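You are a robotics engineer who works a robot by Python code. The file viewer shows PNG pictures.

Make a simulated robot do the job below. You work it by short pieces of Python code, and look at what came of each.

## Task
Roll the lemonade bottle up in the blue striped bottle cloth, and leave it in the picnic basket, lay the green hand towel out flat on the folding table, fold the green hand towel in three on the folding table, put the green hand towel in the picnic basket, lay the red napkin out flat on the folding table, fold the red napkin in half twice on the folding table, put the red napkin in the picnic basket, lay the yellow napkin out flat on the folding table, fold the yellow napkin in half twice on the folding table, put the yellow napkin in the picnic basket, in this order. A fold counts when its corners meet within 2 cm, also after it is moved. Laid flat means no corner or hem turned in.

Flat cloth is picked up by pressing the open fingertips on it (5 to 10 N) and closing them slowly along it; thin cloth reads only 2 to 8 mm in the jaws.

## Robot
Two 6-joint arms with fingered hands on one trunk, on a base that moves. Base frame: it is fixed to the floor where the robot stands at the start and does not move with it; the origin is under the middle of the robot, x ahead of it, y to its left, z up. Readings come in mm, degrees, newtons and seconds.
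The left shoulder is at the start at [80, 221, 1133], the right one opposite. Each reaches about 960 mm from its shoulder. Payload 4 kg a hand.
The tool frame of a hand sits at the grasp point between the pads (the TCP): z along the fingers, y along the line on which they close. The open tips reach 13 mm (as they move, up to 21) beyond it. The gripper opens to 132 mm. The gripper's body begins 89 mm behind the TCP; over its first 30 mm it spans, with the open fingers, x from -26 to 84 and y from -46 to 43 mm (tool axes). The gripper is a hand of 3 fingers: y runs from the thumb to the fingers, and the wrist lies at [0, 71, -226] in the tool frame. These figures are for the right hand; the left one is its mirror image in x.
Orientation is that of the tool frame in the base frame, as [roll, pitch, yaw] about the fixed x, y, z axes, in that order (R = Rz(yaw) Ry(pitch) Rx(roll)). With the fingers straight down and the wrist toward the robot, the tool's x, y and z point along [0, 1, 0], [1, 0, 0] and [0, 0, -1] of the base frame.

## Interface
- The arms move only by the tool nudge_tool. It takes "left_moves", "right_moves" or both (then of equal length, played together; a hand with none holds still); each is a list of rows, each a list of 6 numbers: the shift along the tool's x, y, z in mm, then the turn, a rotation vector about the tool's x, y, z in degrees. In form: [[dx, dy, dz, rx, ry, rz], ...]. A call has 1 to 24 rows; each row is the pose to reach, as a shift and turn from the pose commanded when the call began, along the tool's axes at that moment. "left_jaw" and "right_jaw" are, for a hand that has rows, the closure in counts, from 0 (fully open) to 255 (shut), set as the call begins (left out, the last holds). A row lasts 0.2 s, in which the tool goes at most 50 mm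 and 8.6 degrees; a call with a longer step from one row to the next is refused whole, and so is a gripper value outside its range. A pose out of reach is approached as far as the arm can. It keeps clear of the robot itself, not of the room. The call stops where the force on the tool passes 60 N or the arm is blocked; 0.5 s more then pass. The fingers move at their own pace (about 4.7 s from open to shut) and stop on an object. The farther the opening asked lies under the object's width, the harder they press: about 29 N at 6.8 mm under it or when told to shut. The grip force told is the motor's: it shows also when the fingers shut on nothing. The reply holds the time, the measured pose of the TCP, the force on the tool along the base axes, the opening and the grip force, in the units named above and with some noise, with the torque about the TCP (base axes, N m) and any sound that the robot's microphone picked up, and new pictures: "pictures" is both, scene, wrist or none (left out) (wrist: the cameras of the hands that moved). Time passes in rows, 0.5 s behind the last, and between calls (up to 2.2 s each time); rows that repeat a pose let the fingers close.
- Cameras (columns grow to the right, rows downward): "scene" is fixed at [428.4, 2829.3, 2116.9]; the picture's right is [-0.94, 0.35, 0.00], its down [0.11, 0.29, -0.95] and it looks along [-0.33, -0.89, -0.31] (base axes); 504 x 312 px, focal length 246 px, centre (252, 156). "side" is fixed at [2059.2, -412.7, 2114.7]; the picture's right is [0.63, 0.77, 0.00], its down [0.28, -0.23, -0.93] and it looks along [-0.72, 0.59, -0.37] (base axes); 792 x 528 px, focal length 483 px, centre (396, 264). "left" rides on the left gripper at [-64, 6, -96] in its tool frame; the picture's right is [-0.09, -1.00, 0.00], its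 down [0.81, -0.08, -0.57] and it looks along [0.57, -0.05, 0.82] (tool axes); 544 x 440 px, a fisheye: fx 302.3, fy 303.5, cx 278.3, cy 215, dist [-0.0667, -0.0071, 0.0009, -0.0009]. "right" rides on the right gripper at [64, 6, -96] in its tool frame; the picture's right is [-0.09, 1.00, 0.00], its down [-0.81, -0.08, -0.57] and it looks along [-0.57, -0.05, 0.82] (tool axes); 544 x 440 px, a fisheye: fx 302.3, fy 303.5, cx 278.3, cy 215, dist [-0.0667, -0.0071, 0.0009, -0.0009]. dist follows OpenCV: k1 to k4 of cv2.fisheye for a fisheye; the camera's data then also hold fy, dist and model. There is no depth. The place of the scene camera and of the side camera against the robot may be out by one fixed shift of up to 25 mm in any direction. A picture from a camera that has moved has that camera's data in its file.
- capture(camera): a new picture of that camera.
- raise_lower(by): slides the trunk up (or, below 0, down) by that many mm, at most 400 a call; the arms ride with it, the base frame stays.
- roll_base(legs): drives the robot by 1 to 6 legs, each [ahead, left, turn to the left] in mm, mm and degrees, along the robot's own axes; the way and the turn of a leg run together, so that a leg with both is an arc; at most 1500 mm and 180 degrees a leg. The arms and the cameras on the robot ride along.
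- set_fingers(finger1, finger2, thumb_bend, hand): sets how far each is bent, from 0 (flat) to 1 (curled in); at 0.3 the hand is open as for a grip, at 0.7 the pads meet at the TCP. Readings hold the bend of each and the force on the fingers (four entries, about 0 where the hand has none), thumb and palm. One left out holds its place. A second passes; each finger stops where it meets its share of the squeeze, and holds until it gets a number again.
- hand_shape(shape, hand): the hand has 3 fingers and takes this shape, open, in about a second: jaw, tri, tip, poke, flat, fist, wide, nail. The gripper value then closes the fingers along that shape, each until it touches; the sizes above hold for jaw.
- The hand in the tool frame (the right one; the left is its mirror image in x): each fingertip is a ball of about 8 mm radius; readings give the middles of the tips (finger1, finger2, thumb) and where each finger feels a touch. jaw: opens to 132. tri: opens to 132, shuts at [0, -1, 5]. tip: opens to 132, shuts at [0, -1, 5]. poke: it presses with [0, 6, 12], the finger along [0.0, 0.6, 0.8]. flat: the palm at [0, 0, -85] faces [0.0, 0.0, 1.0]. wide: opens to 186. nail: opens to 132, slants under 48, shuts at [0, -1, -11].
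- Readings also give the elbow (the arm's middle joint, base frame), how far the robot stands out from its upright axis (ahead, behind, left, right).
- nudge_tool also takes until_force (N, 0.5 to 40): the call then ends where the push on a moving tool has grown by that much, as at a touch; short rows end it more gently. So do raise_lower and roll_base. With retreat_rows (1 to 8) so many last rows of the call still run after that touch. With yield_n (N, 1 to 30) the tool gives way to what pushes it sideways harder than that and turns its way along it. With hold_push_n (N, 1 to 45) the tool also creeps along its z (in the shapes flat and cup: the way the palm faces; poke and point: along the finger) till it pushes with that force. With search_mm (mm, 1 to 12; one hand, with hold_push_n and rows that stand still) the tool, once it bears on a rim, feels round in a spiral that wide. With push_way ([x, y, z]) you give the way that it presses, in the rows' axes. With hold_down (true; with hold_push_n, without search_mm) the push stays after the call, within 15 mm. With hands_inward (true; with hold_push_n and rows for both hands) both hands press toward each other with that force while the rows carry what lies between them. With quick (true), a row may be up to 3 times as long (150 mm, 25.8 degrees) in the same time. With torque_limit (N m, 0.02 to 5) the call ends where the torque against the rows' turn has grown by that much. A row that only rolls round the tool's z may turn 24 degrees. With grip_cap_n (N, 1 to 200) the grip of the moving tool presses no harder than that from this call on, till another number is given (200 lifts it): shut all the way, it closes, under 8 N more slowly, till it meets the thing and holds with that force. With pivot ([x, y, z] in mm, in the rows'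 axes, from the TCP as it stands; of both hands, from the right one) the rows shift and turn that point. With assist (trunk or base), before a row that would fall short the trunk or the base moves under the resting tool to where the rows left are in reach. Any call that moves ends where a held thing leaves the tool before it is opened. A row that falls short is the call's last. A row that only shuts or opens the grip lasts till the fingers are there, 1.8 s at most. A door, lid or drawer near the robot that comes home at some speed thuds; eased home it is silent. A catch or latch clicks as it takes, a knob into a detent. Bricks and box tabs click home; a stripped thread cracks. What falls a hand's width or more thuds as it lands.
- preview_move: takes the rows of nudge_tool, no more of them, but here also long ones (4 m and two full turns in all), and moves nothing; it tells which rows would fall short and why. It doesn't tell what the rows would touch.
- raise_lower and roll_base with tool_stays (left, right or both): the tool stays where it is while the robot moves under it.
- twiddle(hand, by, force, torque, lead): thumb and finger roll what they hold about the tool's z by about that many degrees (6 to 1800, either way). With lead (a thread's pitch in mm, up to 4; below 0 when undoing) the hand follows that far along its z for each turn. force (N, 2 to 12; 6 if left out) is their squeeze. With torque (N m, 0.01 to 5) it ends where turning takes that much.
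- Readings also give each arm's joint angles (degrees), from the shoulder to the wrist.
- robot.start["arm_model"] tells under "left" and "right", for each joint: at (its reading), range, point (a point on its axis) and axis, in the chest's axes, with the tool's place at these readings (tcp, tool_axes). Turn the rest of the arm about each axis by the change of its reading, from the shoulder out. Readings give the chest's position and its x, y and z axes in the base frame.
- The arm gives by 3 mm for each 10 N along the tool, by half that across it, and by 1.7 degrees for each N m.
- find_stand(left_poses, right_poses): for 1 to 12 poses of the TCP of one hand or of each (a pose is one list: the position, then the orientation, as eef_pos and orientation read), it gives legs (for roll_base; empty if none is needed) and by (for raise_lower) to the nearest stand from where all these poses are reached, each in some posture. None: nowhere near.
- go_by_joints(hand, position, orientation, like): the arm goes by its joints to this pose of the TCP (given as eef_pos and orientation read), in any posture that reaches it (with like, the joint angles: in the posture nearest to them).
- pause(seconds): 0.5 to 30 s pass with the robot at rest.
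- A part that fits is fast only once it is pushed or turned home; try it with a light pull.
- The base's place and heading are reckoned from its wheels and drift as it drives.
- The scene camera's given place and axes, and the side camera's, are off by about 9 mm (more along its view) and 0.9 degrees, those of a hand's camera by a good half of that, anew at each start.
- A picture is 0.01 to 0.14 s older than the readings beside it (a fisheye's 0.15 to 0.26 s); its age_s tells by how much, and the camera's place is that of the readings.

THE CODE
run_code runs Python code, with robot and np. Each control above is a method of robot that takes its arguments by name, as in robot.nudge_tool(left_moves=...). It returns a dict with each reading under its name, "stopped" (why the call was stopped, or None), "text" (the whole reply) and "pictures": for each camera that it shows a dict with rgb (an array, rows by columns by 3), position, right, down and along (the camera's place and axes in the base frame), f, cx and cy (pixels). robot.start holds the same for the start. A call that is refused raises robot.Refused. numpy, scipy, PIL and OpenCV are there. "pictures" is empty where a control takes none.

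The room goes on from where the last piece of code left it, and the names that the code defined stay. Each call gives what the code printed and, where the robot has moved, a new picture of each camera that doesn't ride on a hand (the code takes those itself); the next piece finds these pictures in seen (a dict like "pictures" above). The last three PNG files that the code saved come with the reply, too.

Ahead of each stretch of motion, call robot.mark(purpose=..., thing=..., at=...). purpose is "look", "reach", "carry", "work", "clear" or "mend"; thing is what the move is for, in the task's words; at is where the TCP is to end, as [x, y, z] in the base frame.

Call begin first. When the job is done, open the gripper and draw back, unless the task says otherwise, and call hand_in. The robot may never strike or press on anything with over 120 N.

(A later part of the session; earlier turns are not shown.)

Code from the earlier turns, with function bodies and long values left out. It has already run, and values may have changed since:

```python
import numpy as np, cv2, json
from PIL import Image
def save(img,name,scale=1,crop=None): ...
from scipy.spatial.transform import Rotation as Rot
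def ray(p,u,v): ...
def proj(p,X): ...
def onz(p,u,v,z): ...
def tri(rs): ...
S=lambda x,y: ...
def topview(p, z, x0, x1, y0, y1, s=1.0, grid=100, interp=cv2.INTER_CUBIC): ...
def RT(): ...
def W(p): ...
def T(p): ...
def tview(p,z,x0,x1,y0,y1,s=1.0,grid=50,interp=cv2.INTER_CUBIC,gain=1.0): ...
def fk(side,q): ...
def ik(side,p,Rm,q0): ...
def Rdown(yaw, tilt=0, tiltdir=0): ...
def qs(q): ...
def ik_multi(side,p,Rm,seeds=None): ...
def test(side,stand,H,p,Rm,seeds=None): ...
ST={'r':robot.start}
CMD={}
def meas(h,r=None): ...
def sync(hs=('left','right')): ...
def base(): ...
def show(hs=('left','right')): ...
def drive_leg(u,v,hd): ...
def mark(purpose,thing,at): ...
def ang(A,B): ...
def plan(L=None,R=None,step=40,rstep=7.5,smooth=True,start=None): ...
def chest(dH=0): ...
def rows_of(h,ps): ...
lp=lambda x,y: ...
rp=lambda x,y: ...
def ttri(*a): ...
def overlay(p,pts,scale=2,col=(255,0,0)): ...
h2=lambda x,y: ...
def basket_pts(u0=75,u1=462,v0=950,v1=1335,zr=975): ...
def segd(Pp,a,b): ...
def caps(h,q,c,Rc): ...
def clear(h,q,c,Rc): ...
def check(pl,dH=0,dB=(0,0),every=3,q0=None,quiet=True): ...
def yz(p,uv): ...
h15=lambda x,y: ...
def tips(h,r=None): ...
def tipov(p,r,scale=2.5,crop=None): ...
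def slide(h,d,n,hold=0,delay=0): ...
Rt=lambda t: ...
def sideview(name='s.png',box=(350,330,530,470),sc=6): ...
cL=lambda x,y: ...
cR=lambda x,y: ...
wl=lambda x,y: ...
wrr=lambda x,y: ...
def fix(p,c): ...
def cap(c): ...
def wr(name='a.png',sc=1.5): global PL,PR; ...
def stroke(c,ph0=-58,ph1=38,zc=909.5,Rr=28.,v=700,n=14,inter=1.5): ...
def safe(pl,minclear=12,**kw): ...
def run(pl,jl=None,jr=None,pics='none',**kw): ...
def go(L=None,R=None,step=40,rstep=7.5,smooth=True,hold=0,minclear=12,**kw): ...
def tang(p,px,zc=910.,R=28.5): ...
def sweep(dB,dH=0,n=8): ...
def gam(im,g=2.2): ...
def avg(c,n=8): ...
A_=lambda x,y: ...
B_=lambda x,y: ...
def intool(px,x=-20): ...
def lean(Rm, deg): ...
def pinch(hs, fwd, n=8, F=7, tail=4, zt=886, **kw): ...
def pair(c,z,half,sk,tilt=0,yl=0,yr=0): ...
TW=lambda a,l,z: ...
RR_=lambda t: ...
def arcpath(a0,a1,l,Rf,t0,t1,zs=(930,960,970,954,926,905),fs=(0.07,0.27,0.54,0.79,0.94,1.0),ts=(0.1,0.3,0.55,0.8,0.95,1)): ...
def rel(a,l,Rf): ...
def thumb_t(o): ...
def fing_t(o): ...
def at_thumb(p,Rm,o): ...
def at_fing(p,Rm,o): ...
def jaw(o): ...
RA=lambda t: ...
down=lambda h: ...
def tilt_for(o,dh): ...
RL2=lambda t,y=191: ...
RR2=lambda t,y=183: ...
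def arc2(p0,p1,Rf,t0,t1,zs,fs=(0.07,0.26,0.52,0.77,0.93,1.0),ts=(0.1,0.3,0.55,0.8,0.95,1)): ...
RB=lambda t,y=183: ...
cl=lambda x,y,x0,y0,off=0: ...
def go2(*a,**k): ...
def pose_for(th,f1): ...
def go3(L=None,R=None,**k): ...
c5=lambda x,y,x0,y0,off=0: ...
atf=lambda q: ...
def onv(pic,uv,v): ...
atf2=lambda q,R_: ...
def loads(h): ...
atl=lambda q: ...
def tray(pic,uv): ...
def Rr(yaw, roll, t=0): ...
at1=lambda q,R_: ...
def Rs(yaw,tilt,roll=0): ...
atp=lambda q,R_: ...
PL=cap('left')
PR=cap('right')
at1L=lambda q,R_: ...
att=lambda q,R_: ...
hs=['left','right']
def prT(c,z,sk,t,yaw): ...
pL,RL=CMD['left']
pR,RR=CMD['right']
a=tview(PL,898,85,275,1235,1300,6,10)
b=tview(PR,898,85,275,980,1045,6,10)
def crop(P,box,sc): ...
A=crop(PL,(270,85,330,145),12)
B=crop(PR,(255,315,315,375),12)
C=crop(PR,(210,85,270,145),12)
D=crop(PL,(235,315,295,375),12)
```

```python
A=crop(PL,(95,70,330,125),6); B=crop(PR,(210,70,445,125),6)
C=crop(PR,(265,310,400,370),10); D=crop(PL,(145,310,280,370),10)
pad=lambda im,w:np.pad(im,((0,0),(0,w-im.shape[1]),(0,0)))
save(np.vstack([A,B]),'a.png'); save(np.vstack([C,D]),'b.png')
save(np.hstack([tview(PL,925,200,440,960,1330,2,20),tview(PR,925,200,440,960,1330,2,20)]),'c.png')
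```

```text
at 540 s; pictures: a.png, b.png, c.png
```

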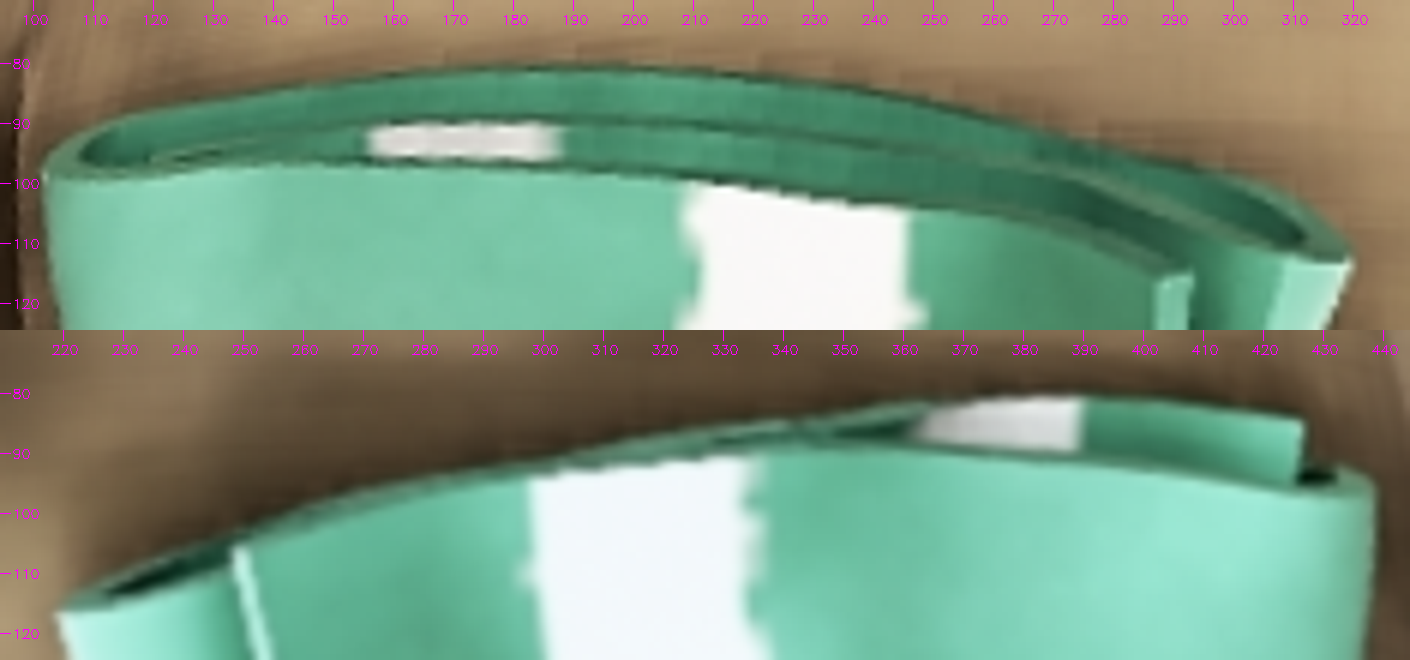

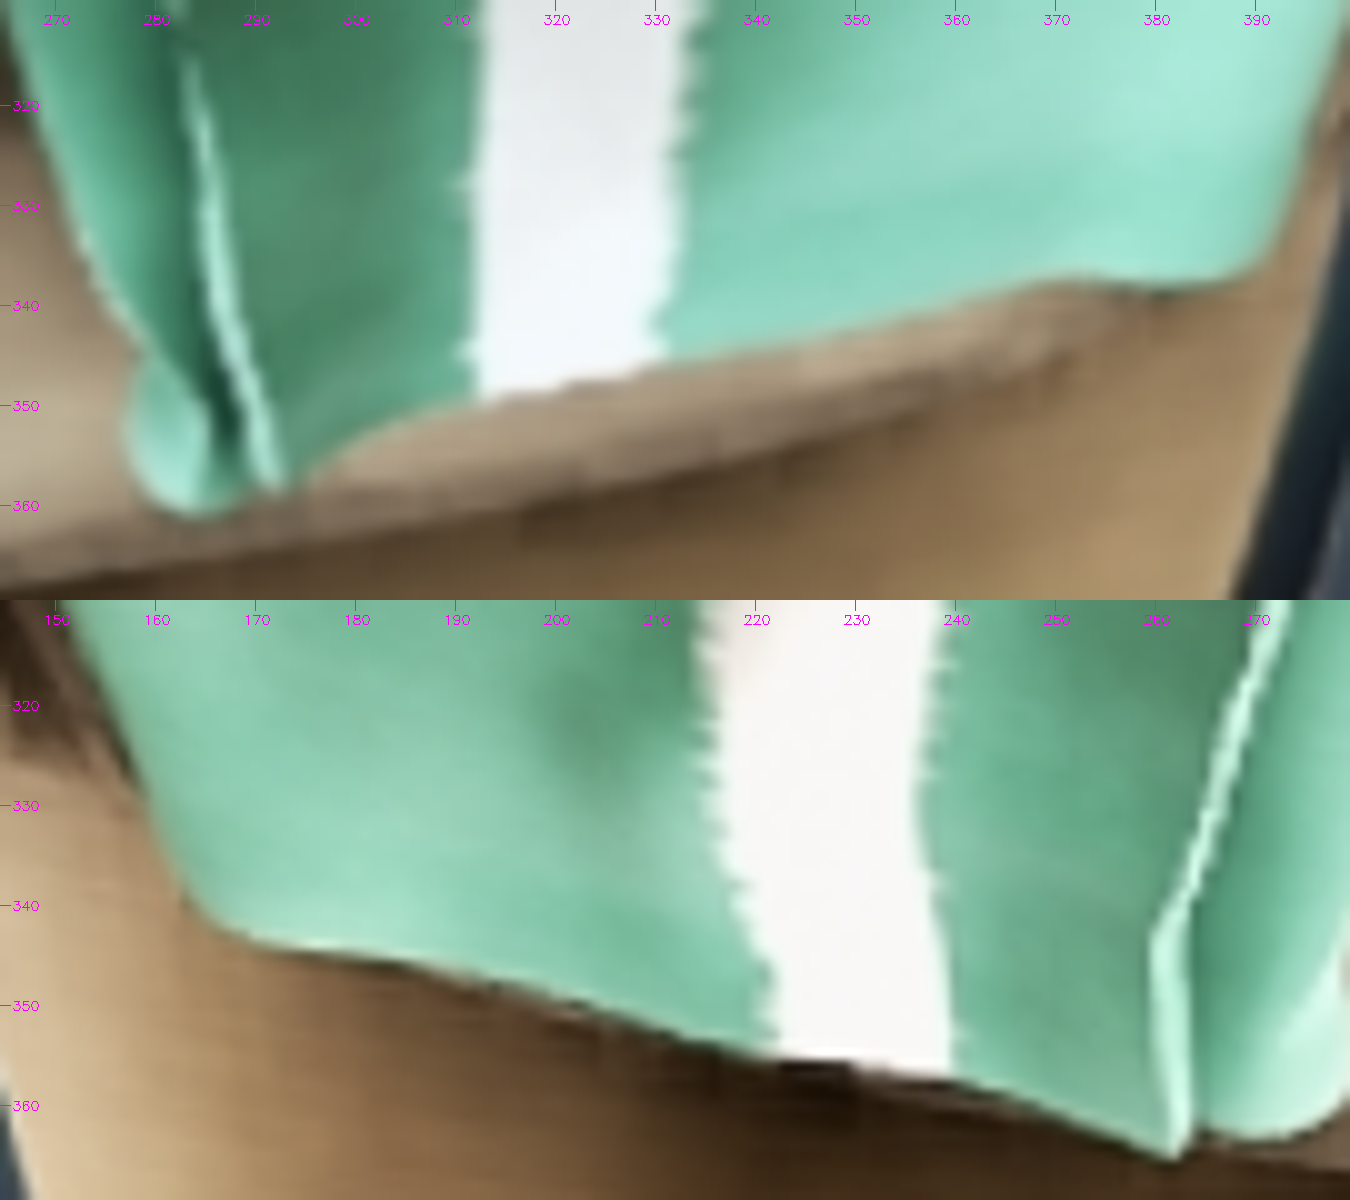

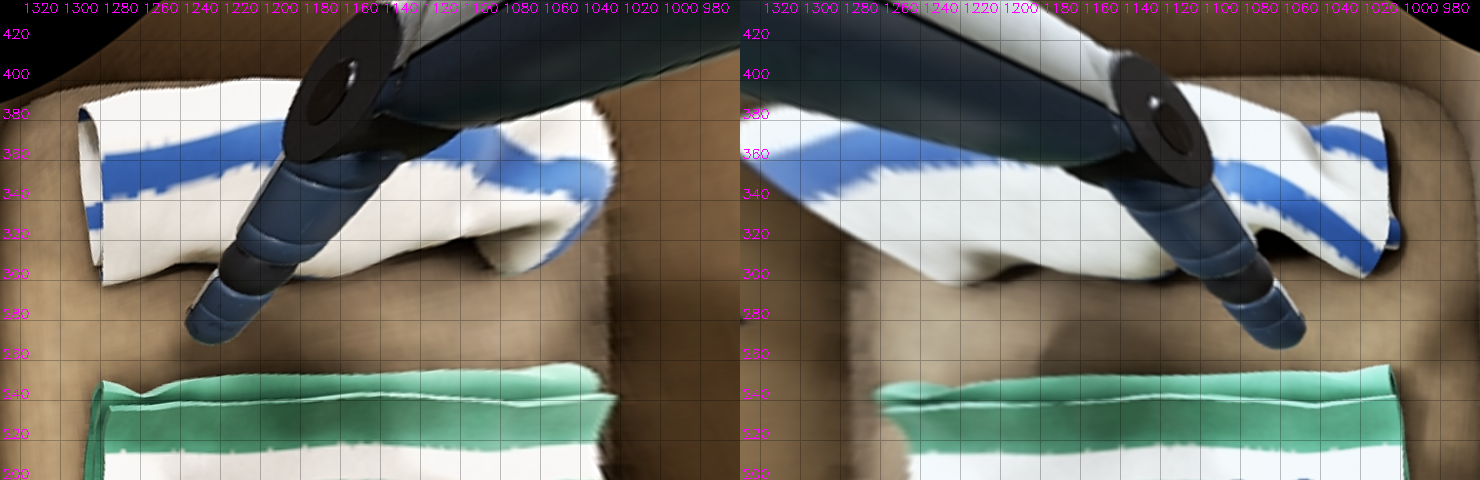

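```python
print('L near apex',ttri((PL,(104.5,97.5)),(PR,(390.5,330.5))))
print('R near apex',ttri((PR,(436.5,95)),(PL,(164,337))))
print('L inner',T(onz(PL,119.5,96,902)),'R inner',T(onz(PR,426.5,84.5,902)))
print('L stripe',ttri((PL,(245.5,104.5)),(PR,(312.5,349.5))),'R stripe',ttri((PR,(297.7,94)),(PL,(239.7,357.3))))
import linecache,re
ks=sorted([k for k in linecache.cache if re.fullmatch(r'code\d+',k)],key=lambda k:int(k[4:]))
print(len(ks),ks[-1])
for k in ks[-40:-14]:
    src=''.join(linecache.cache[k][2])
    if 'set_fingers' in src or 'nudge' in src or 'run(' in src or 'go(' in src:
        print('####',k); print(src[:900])
```

```text
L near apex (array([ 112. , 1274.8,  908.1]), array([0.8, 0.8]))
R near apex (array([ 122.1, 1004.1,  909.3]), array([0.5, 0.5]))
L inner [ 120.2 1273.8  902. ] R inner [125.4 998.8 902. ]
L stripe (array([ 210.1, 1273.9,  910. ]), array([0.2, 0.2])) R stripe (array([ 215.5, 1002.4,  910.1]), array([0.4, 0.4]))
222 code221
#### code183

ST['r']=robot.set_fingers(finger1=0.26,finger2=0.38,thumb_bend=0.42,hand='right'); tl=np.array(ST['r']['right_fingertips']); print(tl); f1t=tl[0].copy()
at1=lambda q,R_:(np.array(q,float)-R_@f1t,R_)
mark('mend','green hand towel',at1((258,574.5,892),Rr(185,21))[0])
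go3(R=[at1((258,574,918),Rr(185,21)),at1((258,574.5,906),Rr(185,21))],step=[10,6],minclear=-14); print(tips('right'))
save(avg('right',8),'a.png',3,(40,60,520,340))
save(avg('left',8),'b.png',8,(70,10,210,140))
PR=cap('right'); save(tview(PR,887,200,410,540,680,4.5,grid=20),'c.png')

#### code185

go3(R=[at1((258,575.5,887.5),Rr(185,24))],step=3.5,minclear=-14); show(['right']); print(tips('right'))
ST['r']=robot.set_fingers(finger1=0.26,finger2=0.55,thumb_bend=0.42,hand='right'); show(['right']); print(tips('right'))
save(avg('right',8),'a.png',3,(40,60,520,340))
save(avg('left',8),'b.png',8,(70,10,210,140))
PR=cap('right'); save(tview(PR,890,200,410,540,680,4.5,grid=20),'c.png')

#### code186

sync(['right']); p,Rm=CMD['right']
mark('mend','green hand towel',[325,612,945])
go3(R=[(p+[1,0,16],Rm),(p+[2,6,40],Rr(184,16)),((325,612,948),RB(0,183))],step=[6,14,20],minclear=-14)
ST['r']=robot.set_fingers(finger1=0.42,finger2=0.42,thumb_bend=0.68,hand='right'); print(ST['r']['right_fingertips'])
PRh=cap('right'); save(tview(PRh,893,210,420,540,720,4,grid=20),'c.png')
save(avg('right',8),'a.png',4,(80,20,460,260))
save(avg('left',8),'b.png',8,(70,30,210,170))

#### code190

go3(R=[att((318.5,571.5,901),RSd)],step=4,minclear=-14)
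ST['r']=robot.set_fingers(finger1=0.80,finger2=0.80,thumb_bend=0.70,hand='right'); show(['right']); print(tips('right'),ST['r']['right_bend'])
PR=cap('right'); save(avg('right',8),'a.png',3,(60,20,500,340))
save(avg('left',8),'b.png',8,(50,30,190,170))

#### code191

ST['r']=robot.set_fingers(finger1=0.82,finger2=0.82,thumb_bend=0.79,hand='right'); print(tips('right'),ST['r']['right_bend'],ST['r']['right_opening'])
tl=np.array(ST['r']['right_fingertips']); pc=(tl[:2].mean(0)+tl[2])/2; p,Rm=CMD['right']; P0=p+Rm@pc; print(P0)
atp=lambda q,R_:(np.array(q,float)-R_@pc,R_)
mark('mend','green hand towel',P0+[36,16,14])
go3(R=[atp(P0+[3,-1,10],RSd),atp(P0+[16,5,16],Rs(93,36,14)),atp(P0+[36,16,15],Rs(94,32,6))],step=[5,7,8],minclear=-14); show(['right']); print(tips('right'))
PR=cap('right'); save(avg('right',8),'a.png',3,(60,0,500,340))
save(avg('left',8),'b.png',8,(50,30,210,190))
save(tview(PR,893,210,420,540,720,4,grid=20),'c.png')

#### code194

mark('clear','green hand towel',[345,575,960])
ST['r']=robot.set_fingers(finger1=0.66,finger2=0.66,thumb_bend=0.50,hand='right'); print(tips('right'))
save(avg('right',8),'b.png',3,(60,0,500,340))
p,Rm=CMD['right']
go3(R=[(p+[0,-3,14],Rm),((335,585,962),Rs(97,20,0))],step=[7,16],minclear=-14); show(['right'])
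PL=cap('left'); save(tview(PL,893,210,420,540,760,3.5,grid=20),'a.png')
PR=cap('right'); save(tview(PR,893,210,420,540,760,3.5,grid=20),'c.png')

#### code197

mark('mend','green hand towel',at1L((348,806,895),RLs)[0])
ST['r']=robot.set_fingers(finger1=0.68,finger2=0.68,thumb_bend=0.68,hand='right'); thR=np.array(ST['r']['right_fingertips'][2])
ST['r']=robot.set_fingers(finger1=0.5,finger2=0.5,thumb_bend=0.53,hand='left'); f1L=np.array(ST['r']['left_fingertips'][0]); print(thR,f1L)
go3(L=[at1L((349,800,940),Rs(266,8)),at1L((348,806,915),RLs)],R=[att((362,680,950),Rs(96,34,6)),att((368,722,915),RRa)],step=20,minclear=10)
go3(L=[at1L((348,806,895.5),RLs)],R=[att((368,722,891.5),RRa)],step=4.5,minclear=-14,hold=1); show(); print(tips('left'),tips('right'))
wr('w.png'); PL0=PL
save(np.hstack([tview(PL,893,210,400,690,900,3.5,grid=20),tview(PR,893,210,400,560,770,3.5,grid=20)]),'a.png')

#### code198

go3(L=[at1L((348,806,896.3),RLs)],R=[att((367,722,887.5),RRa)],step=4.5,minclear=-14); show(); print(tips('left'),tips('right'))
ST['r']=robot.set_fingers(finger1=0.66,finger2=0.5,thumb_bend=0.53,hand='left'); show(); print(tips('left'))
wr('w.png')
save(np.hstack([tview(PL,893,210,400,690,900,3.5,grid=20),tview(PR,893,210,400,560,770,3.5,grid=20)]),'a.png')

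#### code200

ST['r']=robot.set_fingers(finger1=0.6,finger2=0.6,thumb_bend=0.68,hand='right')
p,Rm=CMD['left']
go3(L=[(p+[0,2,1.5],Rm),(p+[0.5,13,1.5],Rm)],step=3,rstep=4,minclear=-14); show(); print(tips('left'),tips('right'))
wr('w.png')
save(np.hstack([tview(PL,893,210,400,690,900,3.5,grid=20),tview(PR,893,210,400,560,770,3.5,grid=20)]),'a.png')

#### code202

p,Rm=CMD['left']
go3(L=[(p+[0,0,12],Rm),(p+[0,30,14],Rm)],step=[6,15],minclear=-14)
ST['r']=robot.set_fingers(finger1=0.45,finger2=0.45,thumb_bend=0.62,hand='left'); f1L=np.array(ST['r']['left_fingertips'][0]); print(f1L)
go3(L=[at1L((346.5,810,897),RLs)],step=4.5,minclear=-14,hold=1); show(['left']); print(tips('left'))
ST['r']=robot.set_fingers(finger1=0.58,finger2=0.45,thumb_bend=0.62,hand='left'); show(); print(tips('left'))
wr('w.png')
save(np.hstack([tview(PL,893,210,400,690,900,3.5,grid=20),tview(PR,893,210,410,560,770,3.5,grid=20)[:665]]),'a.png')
at 540 s; pictures: none, as the robot has not moved
```

```python
o_,d_=tray(PL,wl(688,447)); p,Rm=meas('left'); o2=Rm.T@(o_-p); d2=Rm.T@d_
print('thumb knuckle (tool)',o2+d2*(-10-o2[0])/d2[0])
o_,d_=tray(PL,wl(113,362)); o2=Rm.T@(o_-p); d2=Rm.T@d_
print('finger knuckle (tool)',o2+d2*(-22-o2[0])/d2[0])
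half=108.5; vc=1142
pts=[((216,vc),925,-5),((200,vc),960,-10),((165,vc),995,-10),((116,vc),1020,-5),((110,vc),1012,-5),((135,vc),1002,-18),((168,vc),984,-32),((198,vc),960,-42),((216,vc),936,-45)]
W_=[prT(c,z,0,t,180) for c,z,t in pts]
pl=plan([w[0] for w in W_],[w[1] for w in W_],step=18)
check(pl,quiet=False,every=5)
```

```text
thumb knuckle (tool) [-10.  -53.6 -49.2]
finger knuckle (tool) [-22.   49.2 -51.3]
left rows 20 worst 0.0@17 maxjump 9 end [-14, 19, 71, 1, -96, -167] clear 32 cam/basket
  0 [ 230. 1251.  946.] [-18, -2, 104, -10, -70, -161] e=0 elbow=[-141. 1356. 1144.]
  5 [ 193. 1250.  969.] [-20, -5, 111, -10, -78, -161] e=0 elbow=[-157. 1361. 1144.]
  10 [ 122. 1250. 1019.] [-26, -16, 129, -14, -82, -157] e=0 elbow=[-223. 1392. 1149.]
  15 [ 168. 1250.  984.] [-17, 5, 102, -2, -99, -164] e=0 elbow=[ -98. 1344. 1150.]
  19 [ 216. 1250.  936.] [-14, 19, 71, 1, -96, -167] e=0 elbow=[  -8. 1328. 1180.]
right rows 20 worst 0.0@17 maxjump 9 end [-12, 19, 72, 1, -96, -167] clear 29 cam/basket
  0 [ 230. 1034.  946.] [-17, -3, 105, -10, -70, -161] e=0 elbow=[-141.  928. 1144.]
  5 [ 193. 1034.  969.] [-18, -5, 112, -10, -78, -161] e=0 elbow=[-157.  923. 1144.]
  10 [ 122. 1034. 1019.] [-25, -17, 130, -14, -82, -156] e=0 elbow=[-224.  892. 1150.]
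  15 [ 168. 1034.  984.] [-15, 4, 103, -2, -99, -164] e=0 elbow=[ -98.  940. 1149.]
  19 [ 216. 1034.  936.] [-12, 19, 72, 1, -96, -167] e=0 elbow=[  -8.  957. 1177.]
  arm-arm 97 fore/fore
at 540 s; pictures: none, as the robot has not moved
```

```python
oT=43; tT=tilt_for(oT,9); RT0=RB(tT,180)
gL=at_thumb((263.5,1250,899.),RT0,oT); gR=at_thumb((269.5,1034,899.),RT0,oT); print(gL[0],gR[0])
mark('mend','green hand towel',gR[0])
go([(gL[0]+[0,0,16],RT0)],[(gR[0]+[0,0,16],RT0)],step=18,jl=jaw(oT),jr=jaw(oT),minclear=0)
run(plan([(gL[0]-[0,0,6],RT0)],[(gR[0]-[0,0,6],RT0)],step=3),until_force=4); show()
print(tips('left'),tips('right'))
wr('a.png')
```

```text
[ 234.6 1250.   908.1] [ 240.6 1034.   908.1]
left rows 3 worst 0.0@1 maxjump 3 end [-18, 1, 98, -9, -70, -162] clear 44 cam/basket
right rows 3 worst 0.0@0 maxjump 4 end [-16, 1, 98, -9, -70, -162] clear 41 cam/basket
  arm-arm 96 fore/fore
STOPPED stopped in row 8 (right hand): the force on the tool changed by as much as was asked; the commanded pose now lies on the row's line, as far along as the tool got
left p [ 234.9 1249.3  907.7] z [-0.17, -0.0, -0.99] yaw -180 F [-1.3 -0.   2. ] open 43.0 grip 0.1 ff [0.0, 0.1, 0.0, 0.1, 0.1, 0.1] q [-18, 0, 96, -9, -67, -161]
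right p [ 240.6 1032.9  908.5] z [-0.17, -0.0, -0.99] yaw -180 F [-0.5  0.1  1.7] open 43.1 grip 0.0 ff [0.0, 0.1, 0.0, 0.1, 0.3, 0.0] q [-16, 0, 96, -9, -67, -162]
  >> ["left joints allow a turn about the tool's z of: [0.0, -90.0]", "right joints allow a turn about the tool's z of: [90.0, 0.0]", 'stops so far: 1', "stopped in row 8 (right hand): the force on the tool changed by as much as was asked; the commanded pose now lies on the row's line, as far along as the tool got"]
[[ 205.1 1261.   907.3]
 [ 204.9 1237.4  906.8]
 [ 264.9 1248.9  899.1]] [[ 209.7 1020.6  908.9]
 [ 209.3 1044.9  907.3]
 [ 270.1 1032.9  899.4]]
at 544 s; pictures: scene, side, a.png
```

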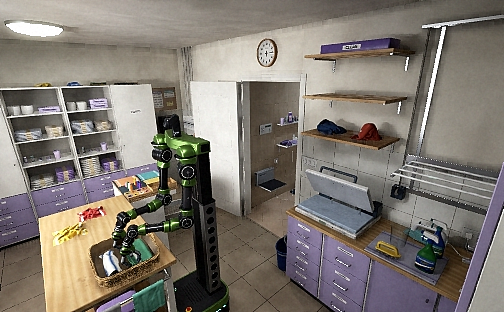

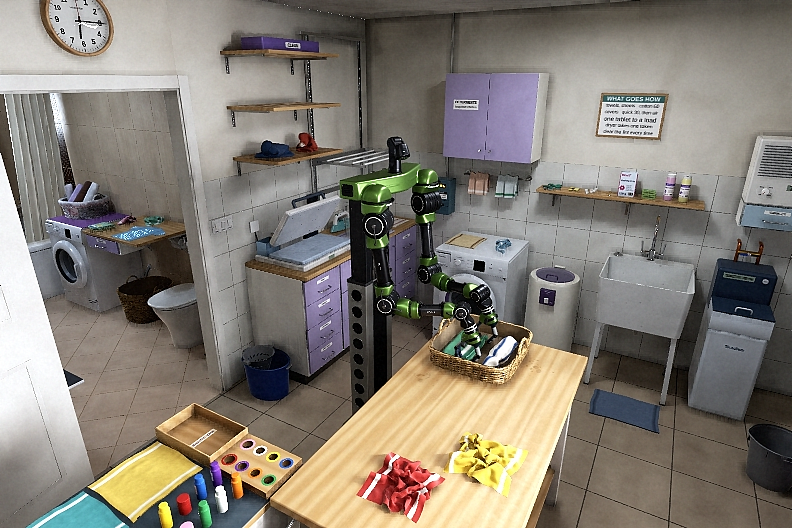

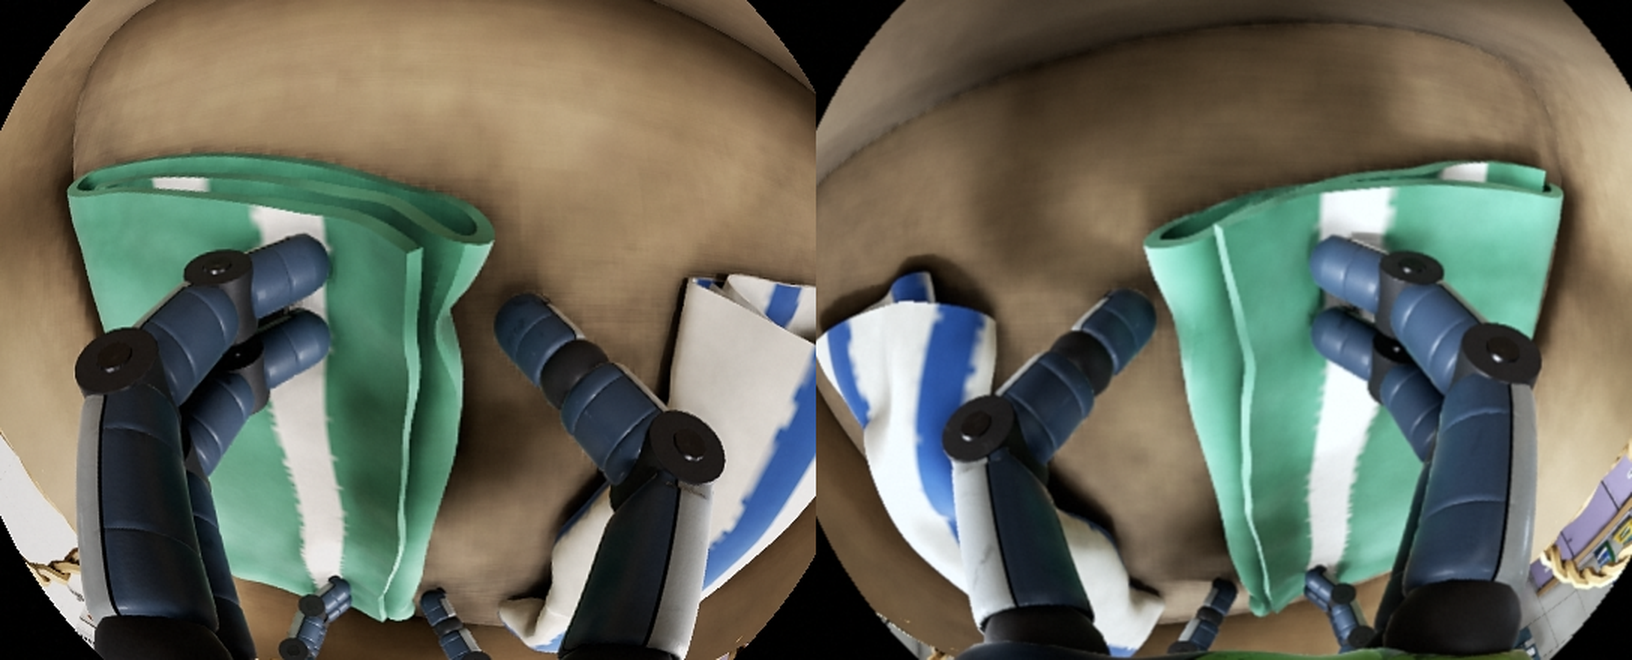

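```python
def soft_sync(hs):
    sync(hs)
    for h in hs: CMD[h]=(CMD[h][0]-[0,0,0.3*max(0,ST['r'][h+'_contact_force'][2])],CMD[h][1])
def rotv(t,Rm,yaw=180): return Rot.from_rotvec(np.array([np.sin(np.radians(yaw-180)),-np.cos(np.radians(yaw-180)),0])*np.radians(t)).as_matrix()@Rm
run({h:[CMD[h]]*4 for h in hs},hold_push_n=6); soft_sync(hs)
pl={}
for h in hs:
    p,Rm=CMD[h]; f0=p+Rm@fing_t(43)
    rows=[at_fing(f0,rotv(-4*i/5,Rm),43+(17-43)*i/5) for i in range(1,6)]
    pl[h]=rows+[rows[-1]]*1
run(pl,hold_push_n=6,jl=jaw(17),jr=jaw(17)); show(hs); print(tips('left'),tips('right'))
soft_sync(hs)
wr('a.png')
```

```text
left p [ 222.1 1249.7  906.8] z [-0.24, 0.0, -0.97] yaw -180 F [ 0.9 -0.   3.6] open 13.0 grip 0.9 ff [0.1, 0.0, 0.0, 0.0, 0.0, 0.0] q [-18, 1, 95, -8, -71, -162]
right p [ 227.7 1033.2  907. ] z [-0.24, -0.0, -0.97] yaw -180 F [1.9 0.5 4.2] open 13.3 grip 1.3 ff [0.1, 0.0, 0.1, 0.0, 0.0, 0.0] q [-16, 1, 95, -8, -71, -162]
  >> ["left joints allow a turn about the tool's z of: [0.0, -90.0]", "right joints allow a turn about the tool's z of: [90.0, 0.0]", 'stops so far: 1']
[[ 207.7 1261.4  906.7]
 [ 209.4 1237.4  905.4]
 [ 232.7 1249.1  900.6]] [[ 213.4 1021.4  906.4]
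 [ 215.4 1045.1  905.6]
 [ 240.1 1033.4  901.6]]
at 547 s; pictures: scene, side, a.png
```

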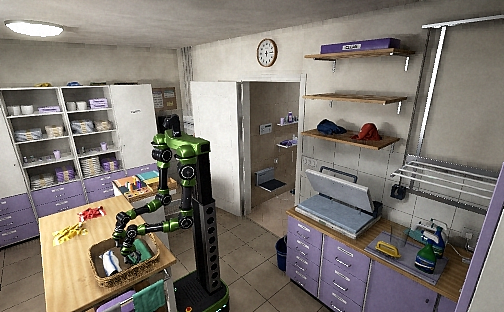

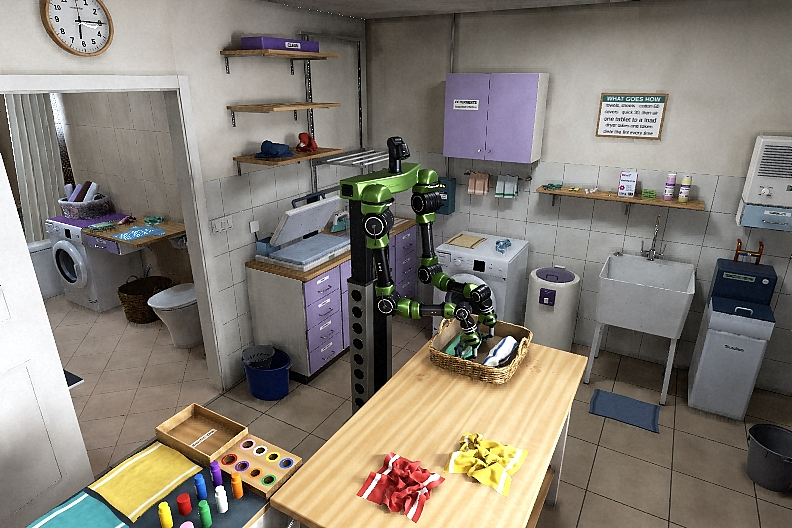

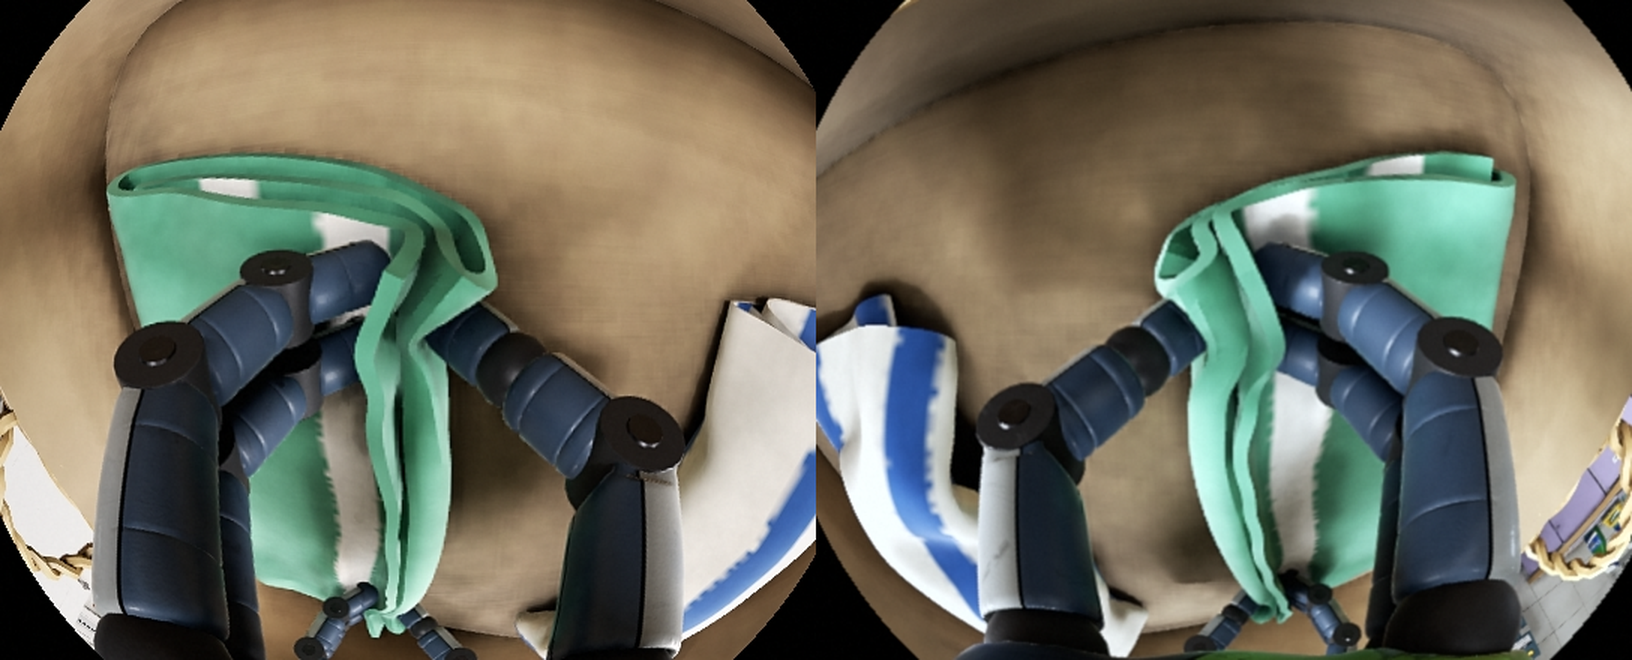

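```python
pl={}
for h in hs:
    p,Rm=CMD[h]; f0=p+Rm@fing_t(13)
    pl[h]=[at_fing(f0,rotv(17*i/4,Rm),13) for i in range(1,5)]
run(pl,hold_push_n=4); soft_sync(hs); show()
run({h:slide(h,[-4,0,0],2,2) for h in hs},hold_push_n=4,jl=255,jr=255); soft_sync(hs); show(); print(tips('left'),tips('right'))
wr('a.png')
```

```text
left p [ 219.4 1249.7  909.2] z [0.05, -0.0, -1.0] yaw -180 F [-0.8  0.1  6.8] open 11.2 grip 0.1 ff [0.0, 0.1, 0.1, 0.0, 0.1, 0.0] q [-21, -9, 103, -17, -54, -154]
right p [ 225.3 1033.2  910.1] z [0.05, 0.0, -1.0] yaw -180 F [-1.6 -1.1  6.1] open 10.9 grip 0.6 ff [0.0, 0.1, 0.1, 0.0, 0.1, 0.0] q [-20, -9, 103, -17, -54, -155]
  >> ["left joints allow a turn about the tool's z of: [10.0, -100.0]", "right joints allow a turn about the tool's z of: [100.0, -10.0]", 'stops so far: 1']
left p [ 216.1 1249.6  909.1] z [0.05, -0.0, -1.0] yaw -180 F [0.2 0.  4. ] open 10.9 grip 28.8 ff [0.0, 0.0, 0.0, 0.0, 0.0, 0.0] q [-22, -10, 104, -18, -54, -154]
right p [ 221.9 1033.3  909.7] z [0.05, -0.0, -1.0] yaw -180 F [-0.5 -0.4  3.8] open 10.6 grip 29.5 ff [0.0, 0.1, 0.0, 0.0, 0.0, 0.0] q [-20, -9, 104, -17, -54, -155]
  >> ["left joints allow a turn about the tool's z of: [10.0, -100.0]", "right joints allow a turn about the tool's z of: [100.0, -10.0]", 'stops so far: 1']
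[[ 206.  1261.3  905.5]
 [ 206.5 1237.5  904.6]
 [ 223.4 1249.9  908.4]] [[ 211.8 1021.1  905.2]
 [ 211.5 1045.2  906.5]
 [ 231.7 1033.8  908.4]]
at 552 s; pictures: scene, side, a.png
```

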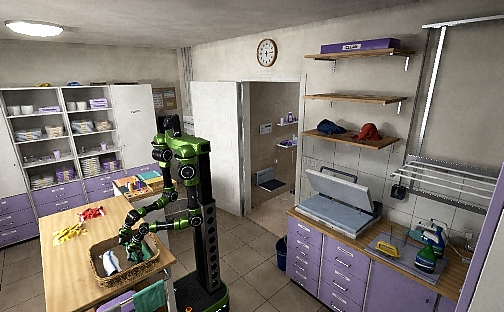

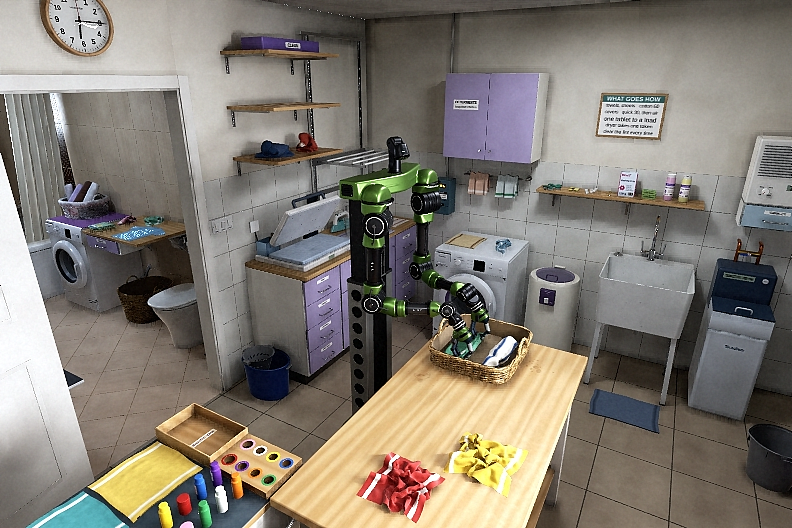

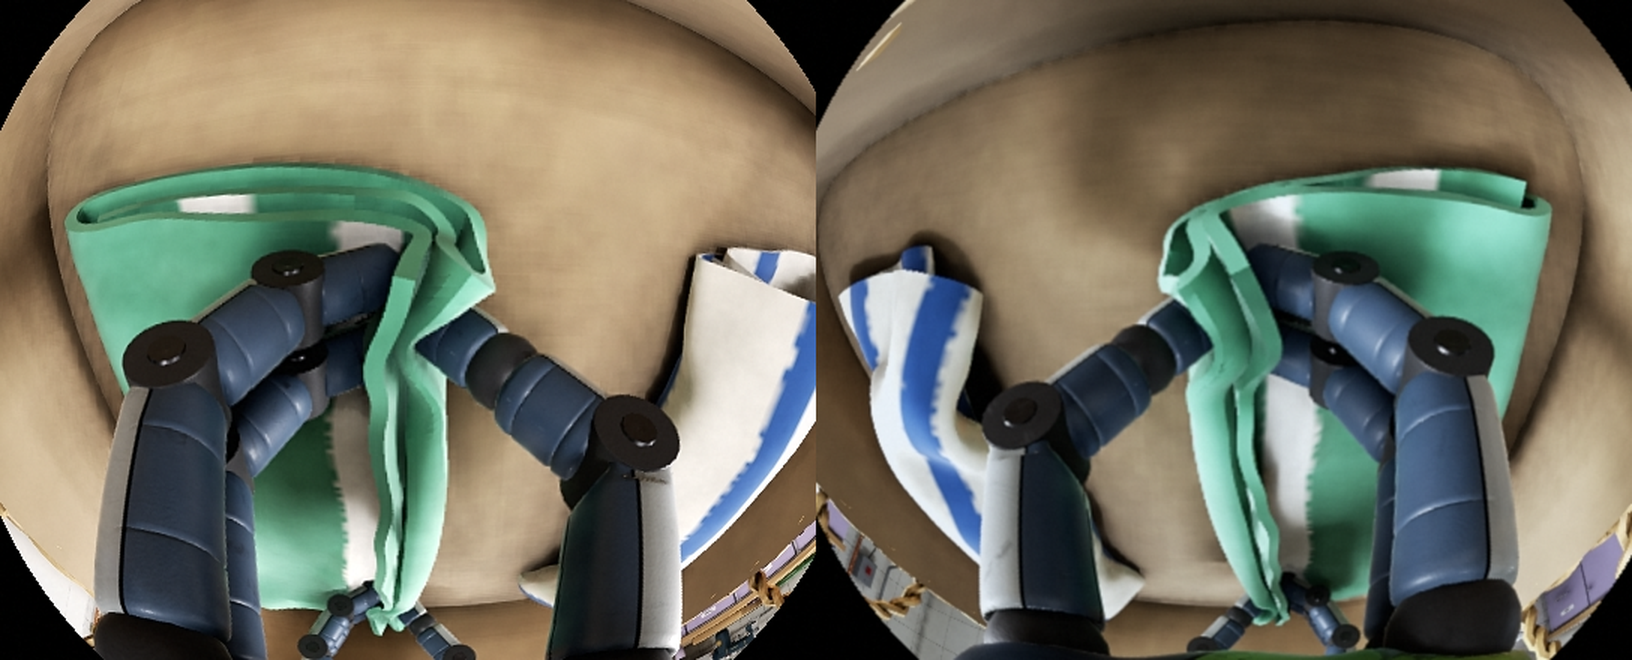

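```python
half=108.3; vc=1141.5
pts=[((217,vc),925,-2,1.5),((200,vc),960,-8,1.3),((165,vc),995,-9,0.8),((118,vc),1020,-5,0),((110,vc),1014,-6,0),((135,vc),1003,-18,0),((168,vc),985,-32,0),((198,vc),960,-42,0),((217,vc),934,-45,0)]
W_=[prT(c,z,sk,t,180) for c,z,t,sk in pts]
mark('mend','green hand towel',W_[-1][1][0])
go3([w[0] for w in W_[:4]],[w[1] for w in W_[:4]],step=[10,16,18,16],minclear=5)
go3([w[0] for w in W_[4:]],[w[1] for w in W_[4:]],step=[6,12,14,14,11],rstep=5,minclear=5); show()
wr('a.png')
```

```text
left rows 11 worst 0.0@8 maxjump 5 end [-27, -16, 130, -15, -82, -156] clear 38 cam/basket
right rows 11 worst 0.0@3 maxjump 5 end [-25, -17, 130, -15, -81, -156] clear 35 cam/basket
  arm-arm 96 fore/fore
left rows 13 worst 0.0@4 maxjump 7 end [-14, 20, 70, 1, -95, -167] clear 31 cam/basket
right rows 13 worst 0.0@4 maxjump 7 end [-12, 19, 71, 1, -95, -167] clear 27 cam/basket
  arm-arm 97 fore/fore
left p [ 216.4 1249.8  934.3] z [-0.71, -0.0, -0.71] yaw -180 F [-3.6 -0.1 -0.2] open 10.6 grip 28.7 ff [0.0, 0.1, 0.0, 0.0, 0.1, 0.0] q [-14, 19, 72, 1, -96, -167]
right p [ 216.  1032.8  934. ] z [-0.7, 0.0, -0.71] yaw 180 F [-1.6  3.4  2.2] open 10.7 grip 28.7 ff [0.1, 0.1, 0.1, 0.1, 0.1, 0.1] q [-12, 18, 73, 1, -96, -167]
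  >> ["left joints allow a turn about the tool's z of: [0.0, -70.0]", "right joints allow a turn about the tool's z of: [70.0, 0.0]", 'stops so far: 1']
at 559 s; pictures: scene, side, a.png
```

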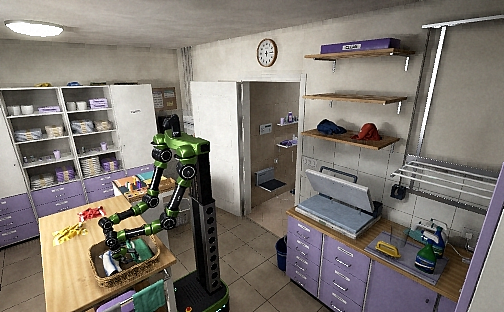

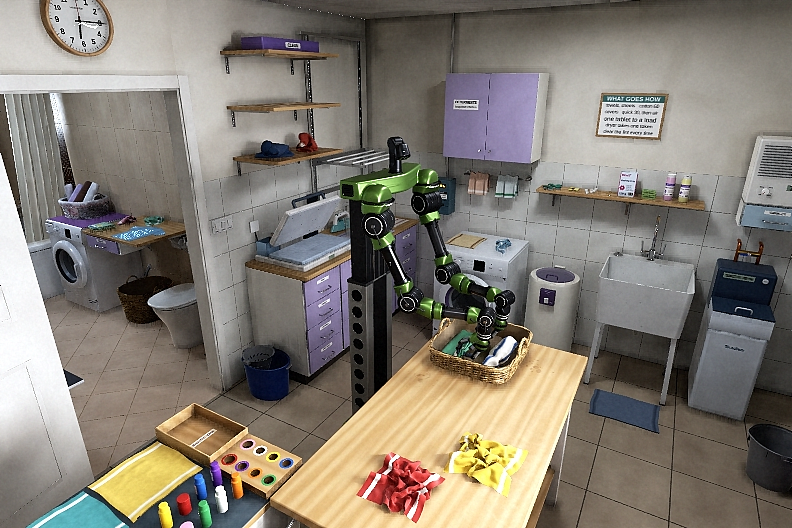

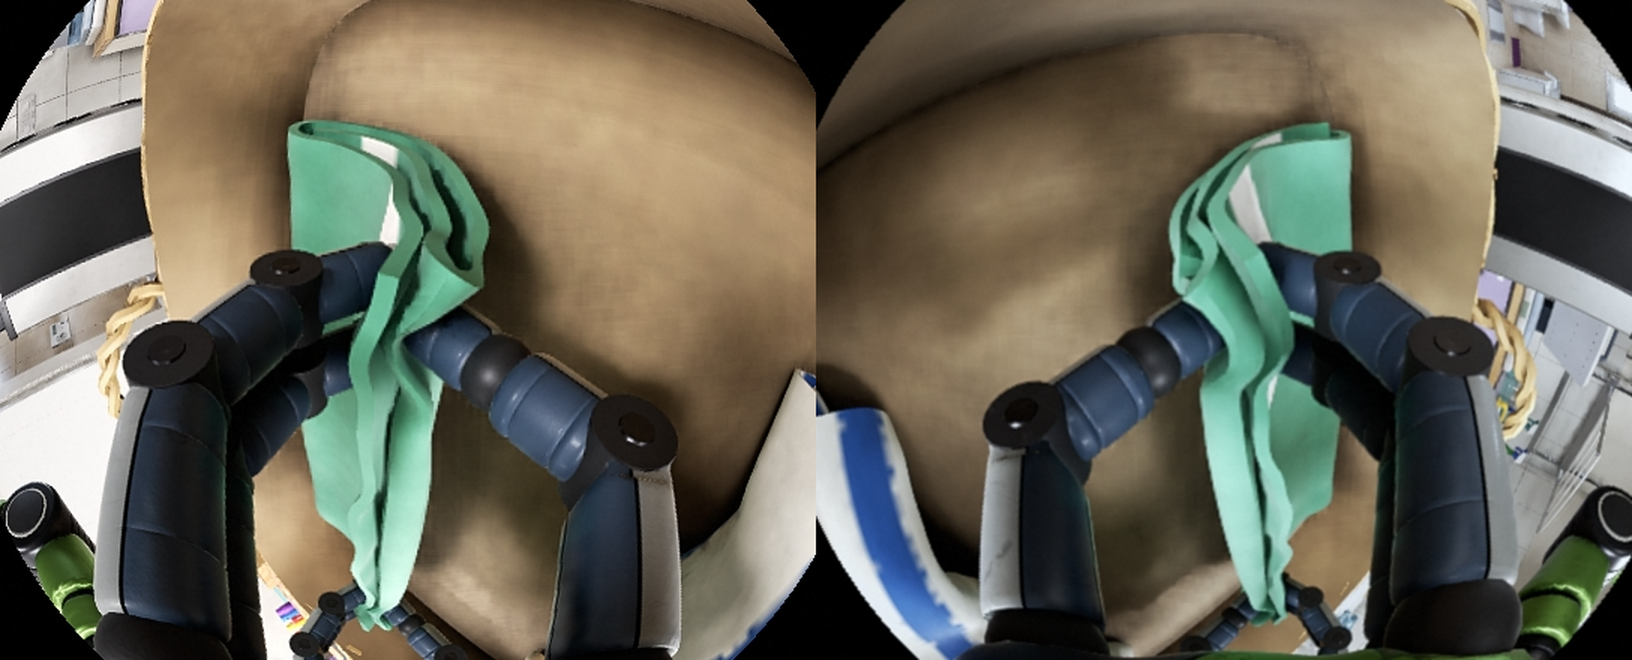

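```python
go3([(CMD['left'][0]+[7,0,1],CMD['left'][1])],[(CMD['right'][0]+[7,0,1],CMD['right'][1])],step=4,minclear=5); show()
print(tips('left'),tips('right'))
wr('b.png')
oR_=32
def rel(v): return [at_thumb((236,v,922),RB(-44,180),18),at_thumb((246,v,918),RB(-36,180),30),at_thumb((258,v,918),RB(-24,180),oR_),at_thumb((265,v,926),RB(-12,180),oR_)]
mark('clear','green hand towel',rel(1033)[-1][0])
print([np.round(a[0]) for a in rel(1033)])
go3(rel(1249.8),rel(1033.2),step=5,rstep=4,jl=jaw(oR_),jr=jaw(oR_),minclear=5); show(); print(tips('left'),tips('right'))
wr('a.png')
```

```text
left rows 2 worst 0.0@0 maxjump 2 end [-13, 21, 69, 1, -95, -167] clear 31 cam/basket
right rows 2 worst 0.0@0 maxjump 2 end [-12, 20, 71, 1, -95, -167] clear 27 cam/basket
  arm-arm 97 fore/fore
left p [ 224.1 1249.8  935.2] z [-0.71, 0.0, -0.71] yaw 180 F [-3.3 -0.  -0.4] open 10.6 grip 28.8 ff [0.1, 0.0, 0.1, 0.0, 0.0, 0.0] q [-14, 20, 70, 1, -95, -167]
right p [ 223.9 1033.2  935. ] z [-0.7, 0.0, -0.71] yaw 180 F [-1.6  3.5  2. ] open 10.7 grip 29.3 ff [0.0, 0.0, 0.0, 0.1, 0.0, 0.0] q [-12, 19, 72, 1, -95, -167]
  >> ["left joints allow a turn about the tool's z of: [0.0, -90.0]", "right joints allow a turn about the tool's z of: [70.0, 0.0]", 'stops so far: 1']
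[[ 213.3 1261.2  940.1]
 [ 213.2 1238.2  940.2]
 [ 228.1 1249.8  930.6]] [[ 213.1 1020.9  941. ]
 [ 213.2 1045.1  939.8]
 [ 229.3 1032.8  929.4]]
[array([ 226., 1033.,  937.]), array([ 229., 1033.,  935.]), array([ 237., 1033.,  932.]), array([ 242., 1033.,  935.])]
left rows 9 worst 0.0@0 maxjump 4 end [-17, 3, 97, -8, -73, -163] clear 35 cam/basket
right rows 9 worst 0.0@7 maxjump 4 end [-16, 2, 98, -8, -73, -163] clear 31 cam/basket
  arm-arm 97 fore/fore
left p [ 242.5 1249.9  934.5] z [-0.21, -0.0, -0.98] yaw 180 F [-0.9  0.2  0.2] open 31.2 grip 0.1 ff [0.0, 0.0, 0.0, 0.0, 0.1, 0.0] q [-17, 3, 98, -8, -73, -163]
right p [ 241.9 1032.7  935.1] z [-0.2, 0.0, -0.98] yaw -180 F [-0.5  0.5  0.3] open 32.6 grip 0.2 ff [0.1, 0.0, 0.0, 0.0, 0.1, 0.0] q [-16, 2, 99, -8, -73, -163]
  >> ["left joints allow a turn about the tool's z of: [0.0, -80.0]", "right joints allow a turn about the tool's z of: [80.0, 0.0]", 'stops so far: 1']
[[ 218.6 1262.1  934.8]
 [ 218.1 1238.4  934. ]
 [ 266.2 1249.9  926.1]] [[ 218.1 1020.4  935. ]
 [ 217.2 1044.   934.6]
 [ 265.5 1033.1  926.2]]
at 563 s; pictures: scene, side, b.png, a.png
```

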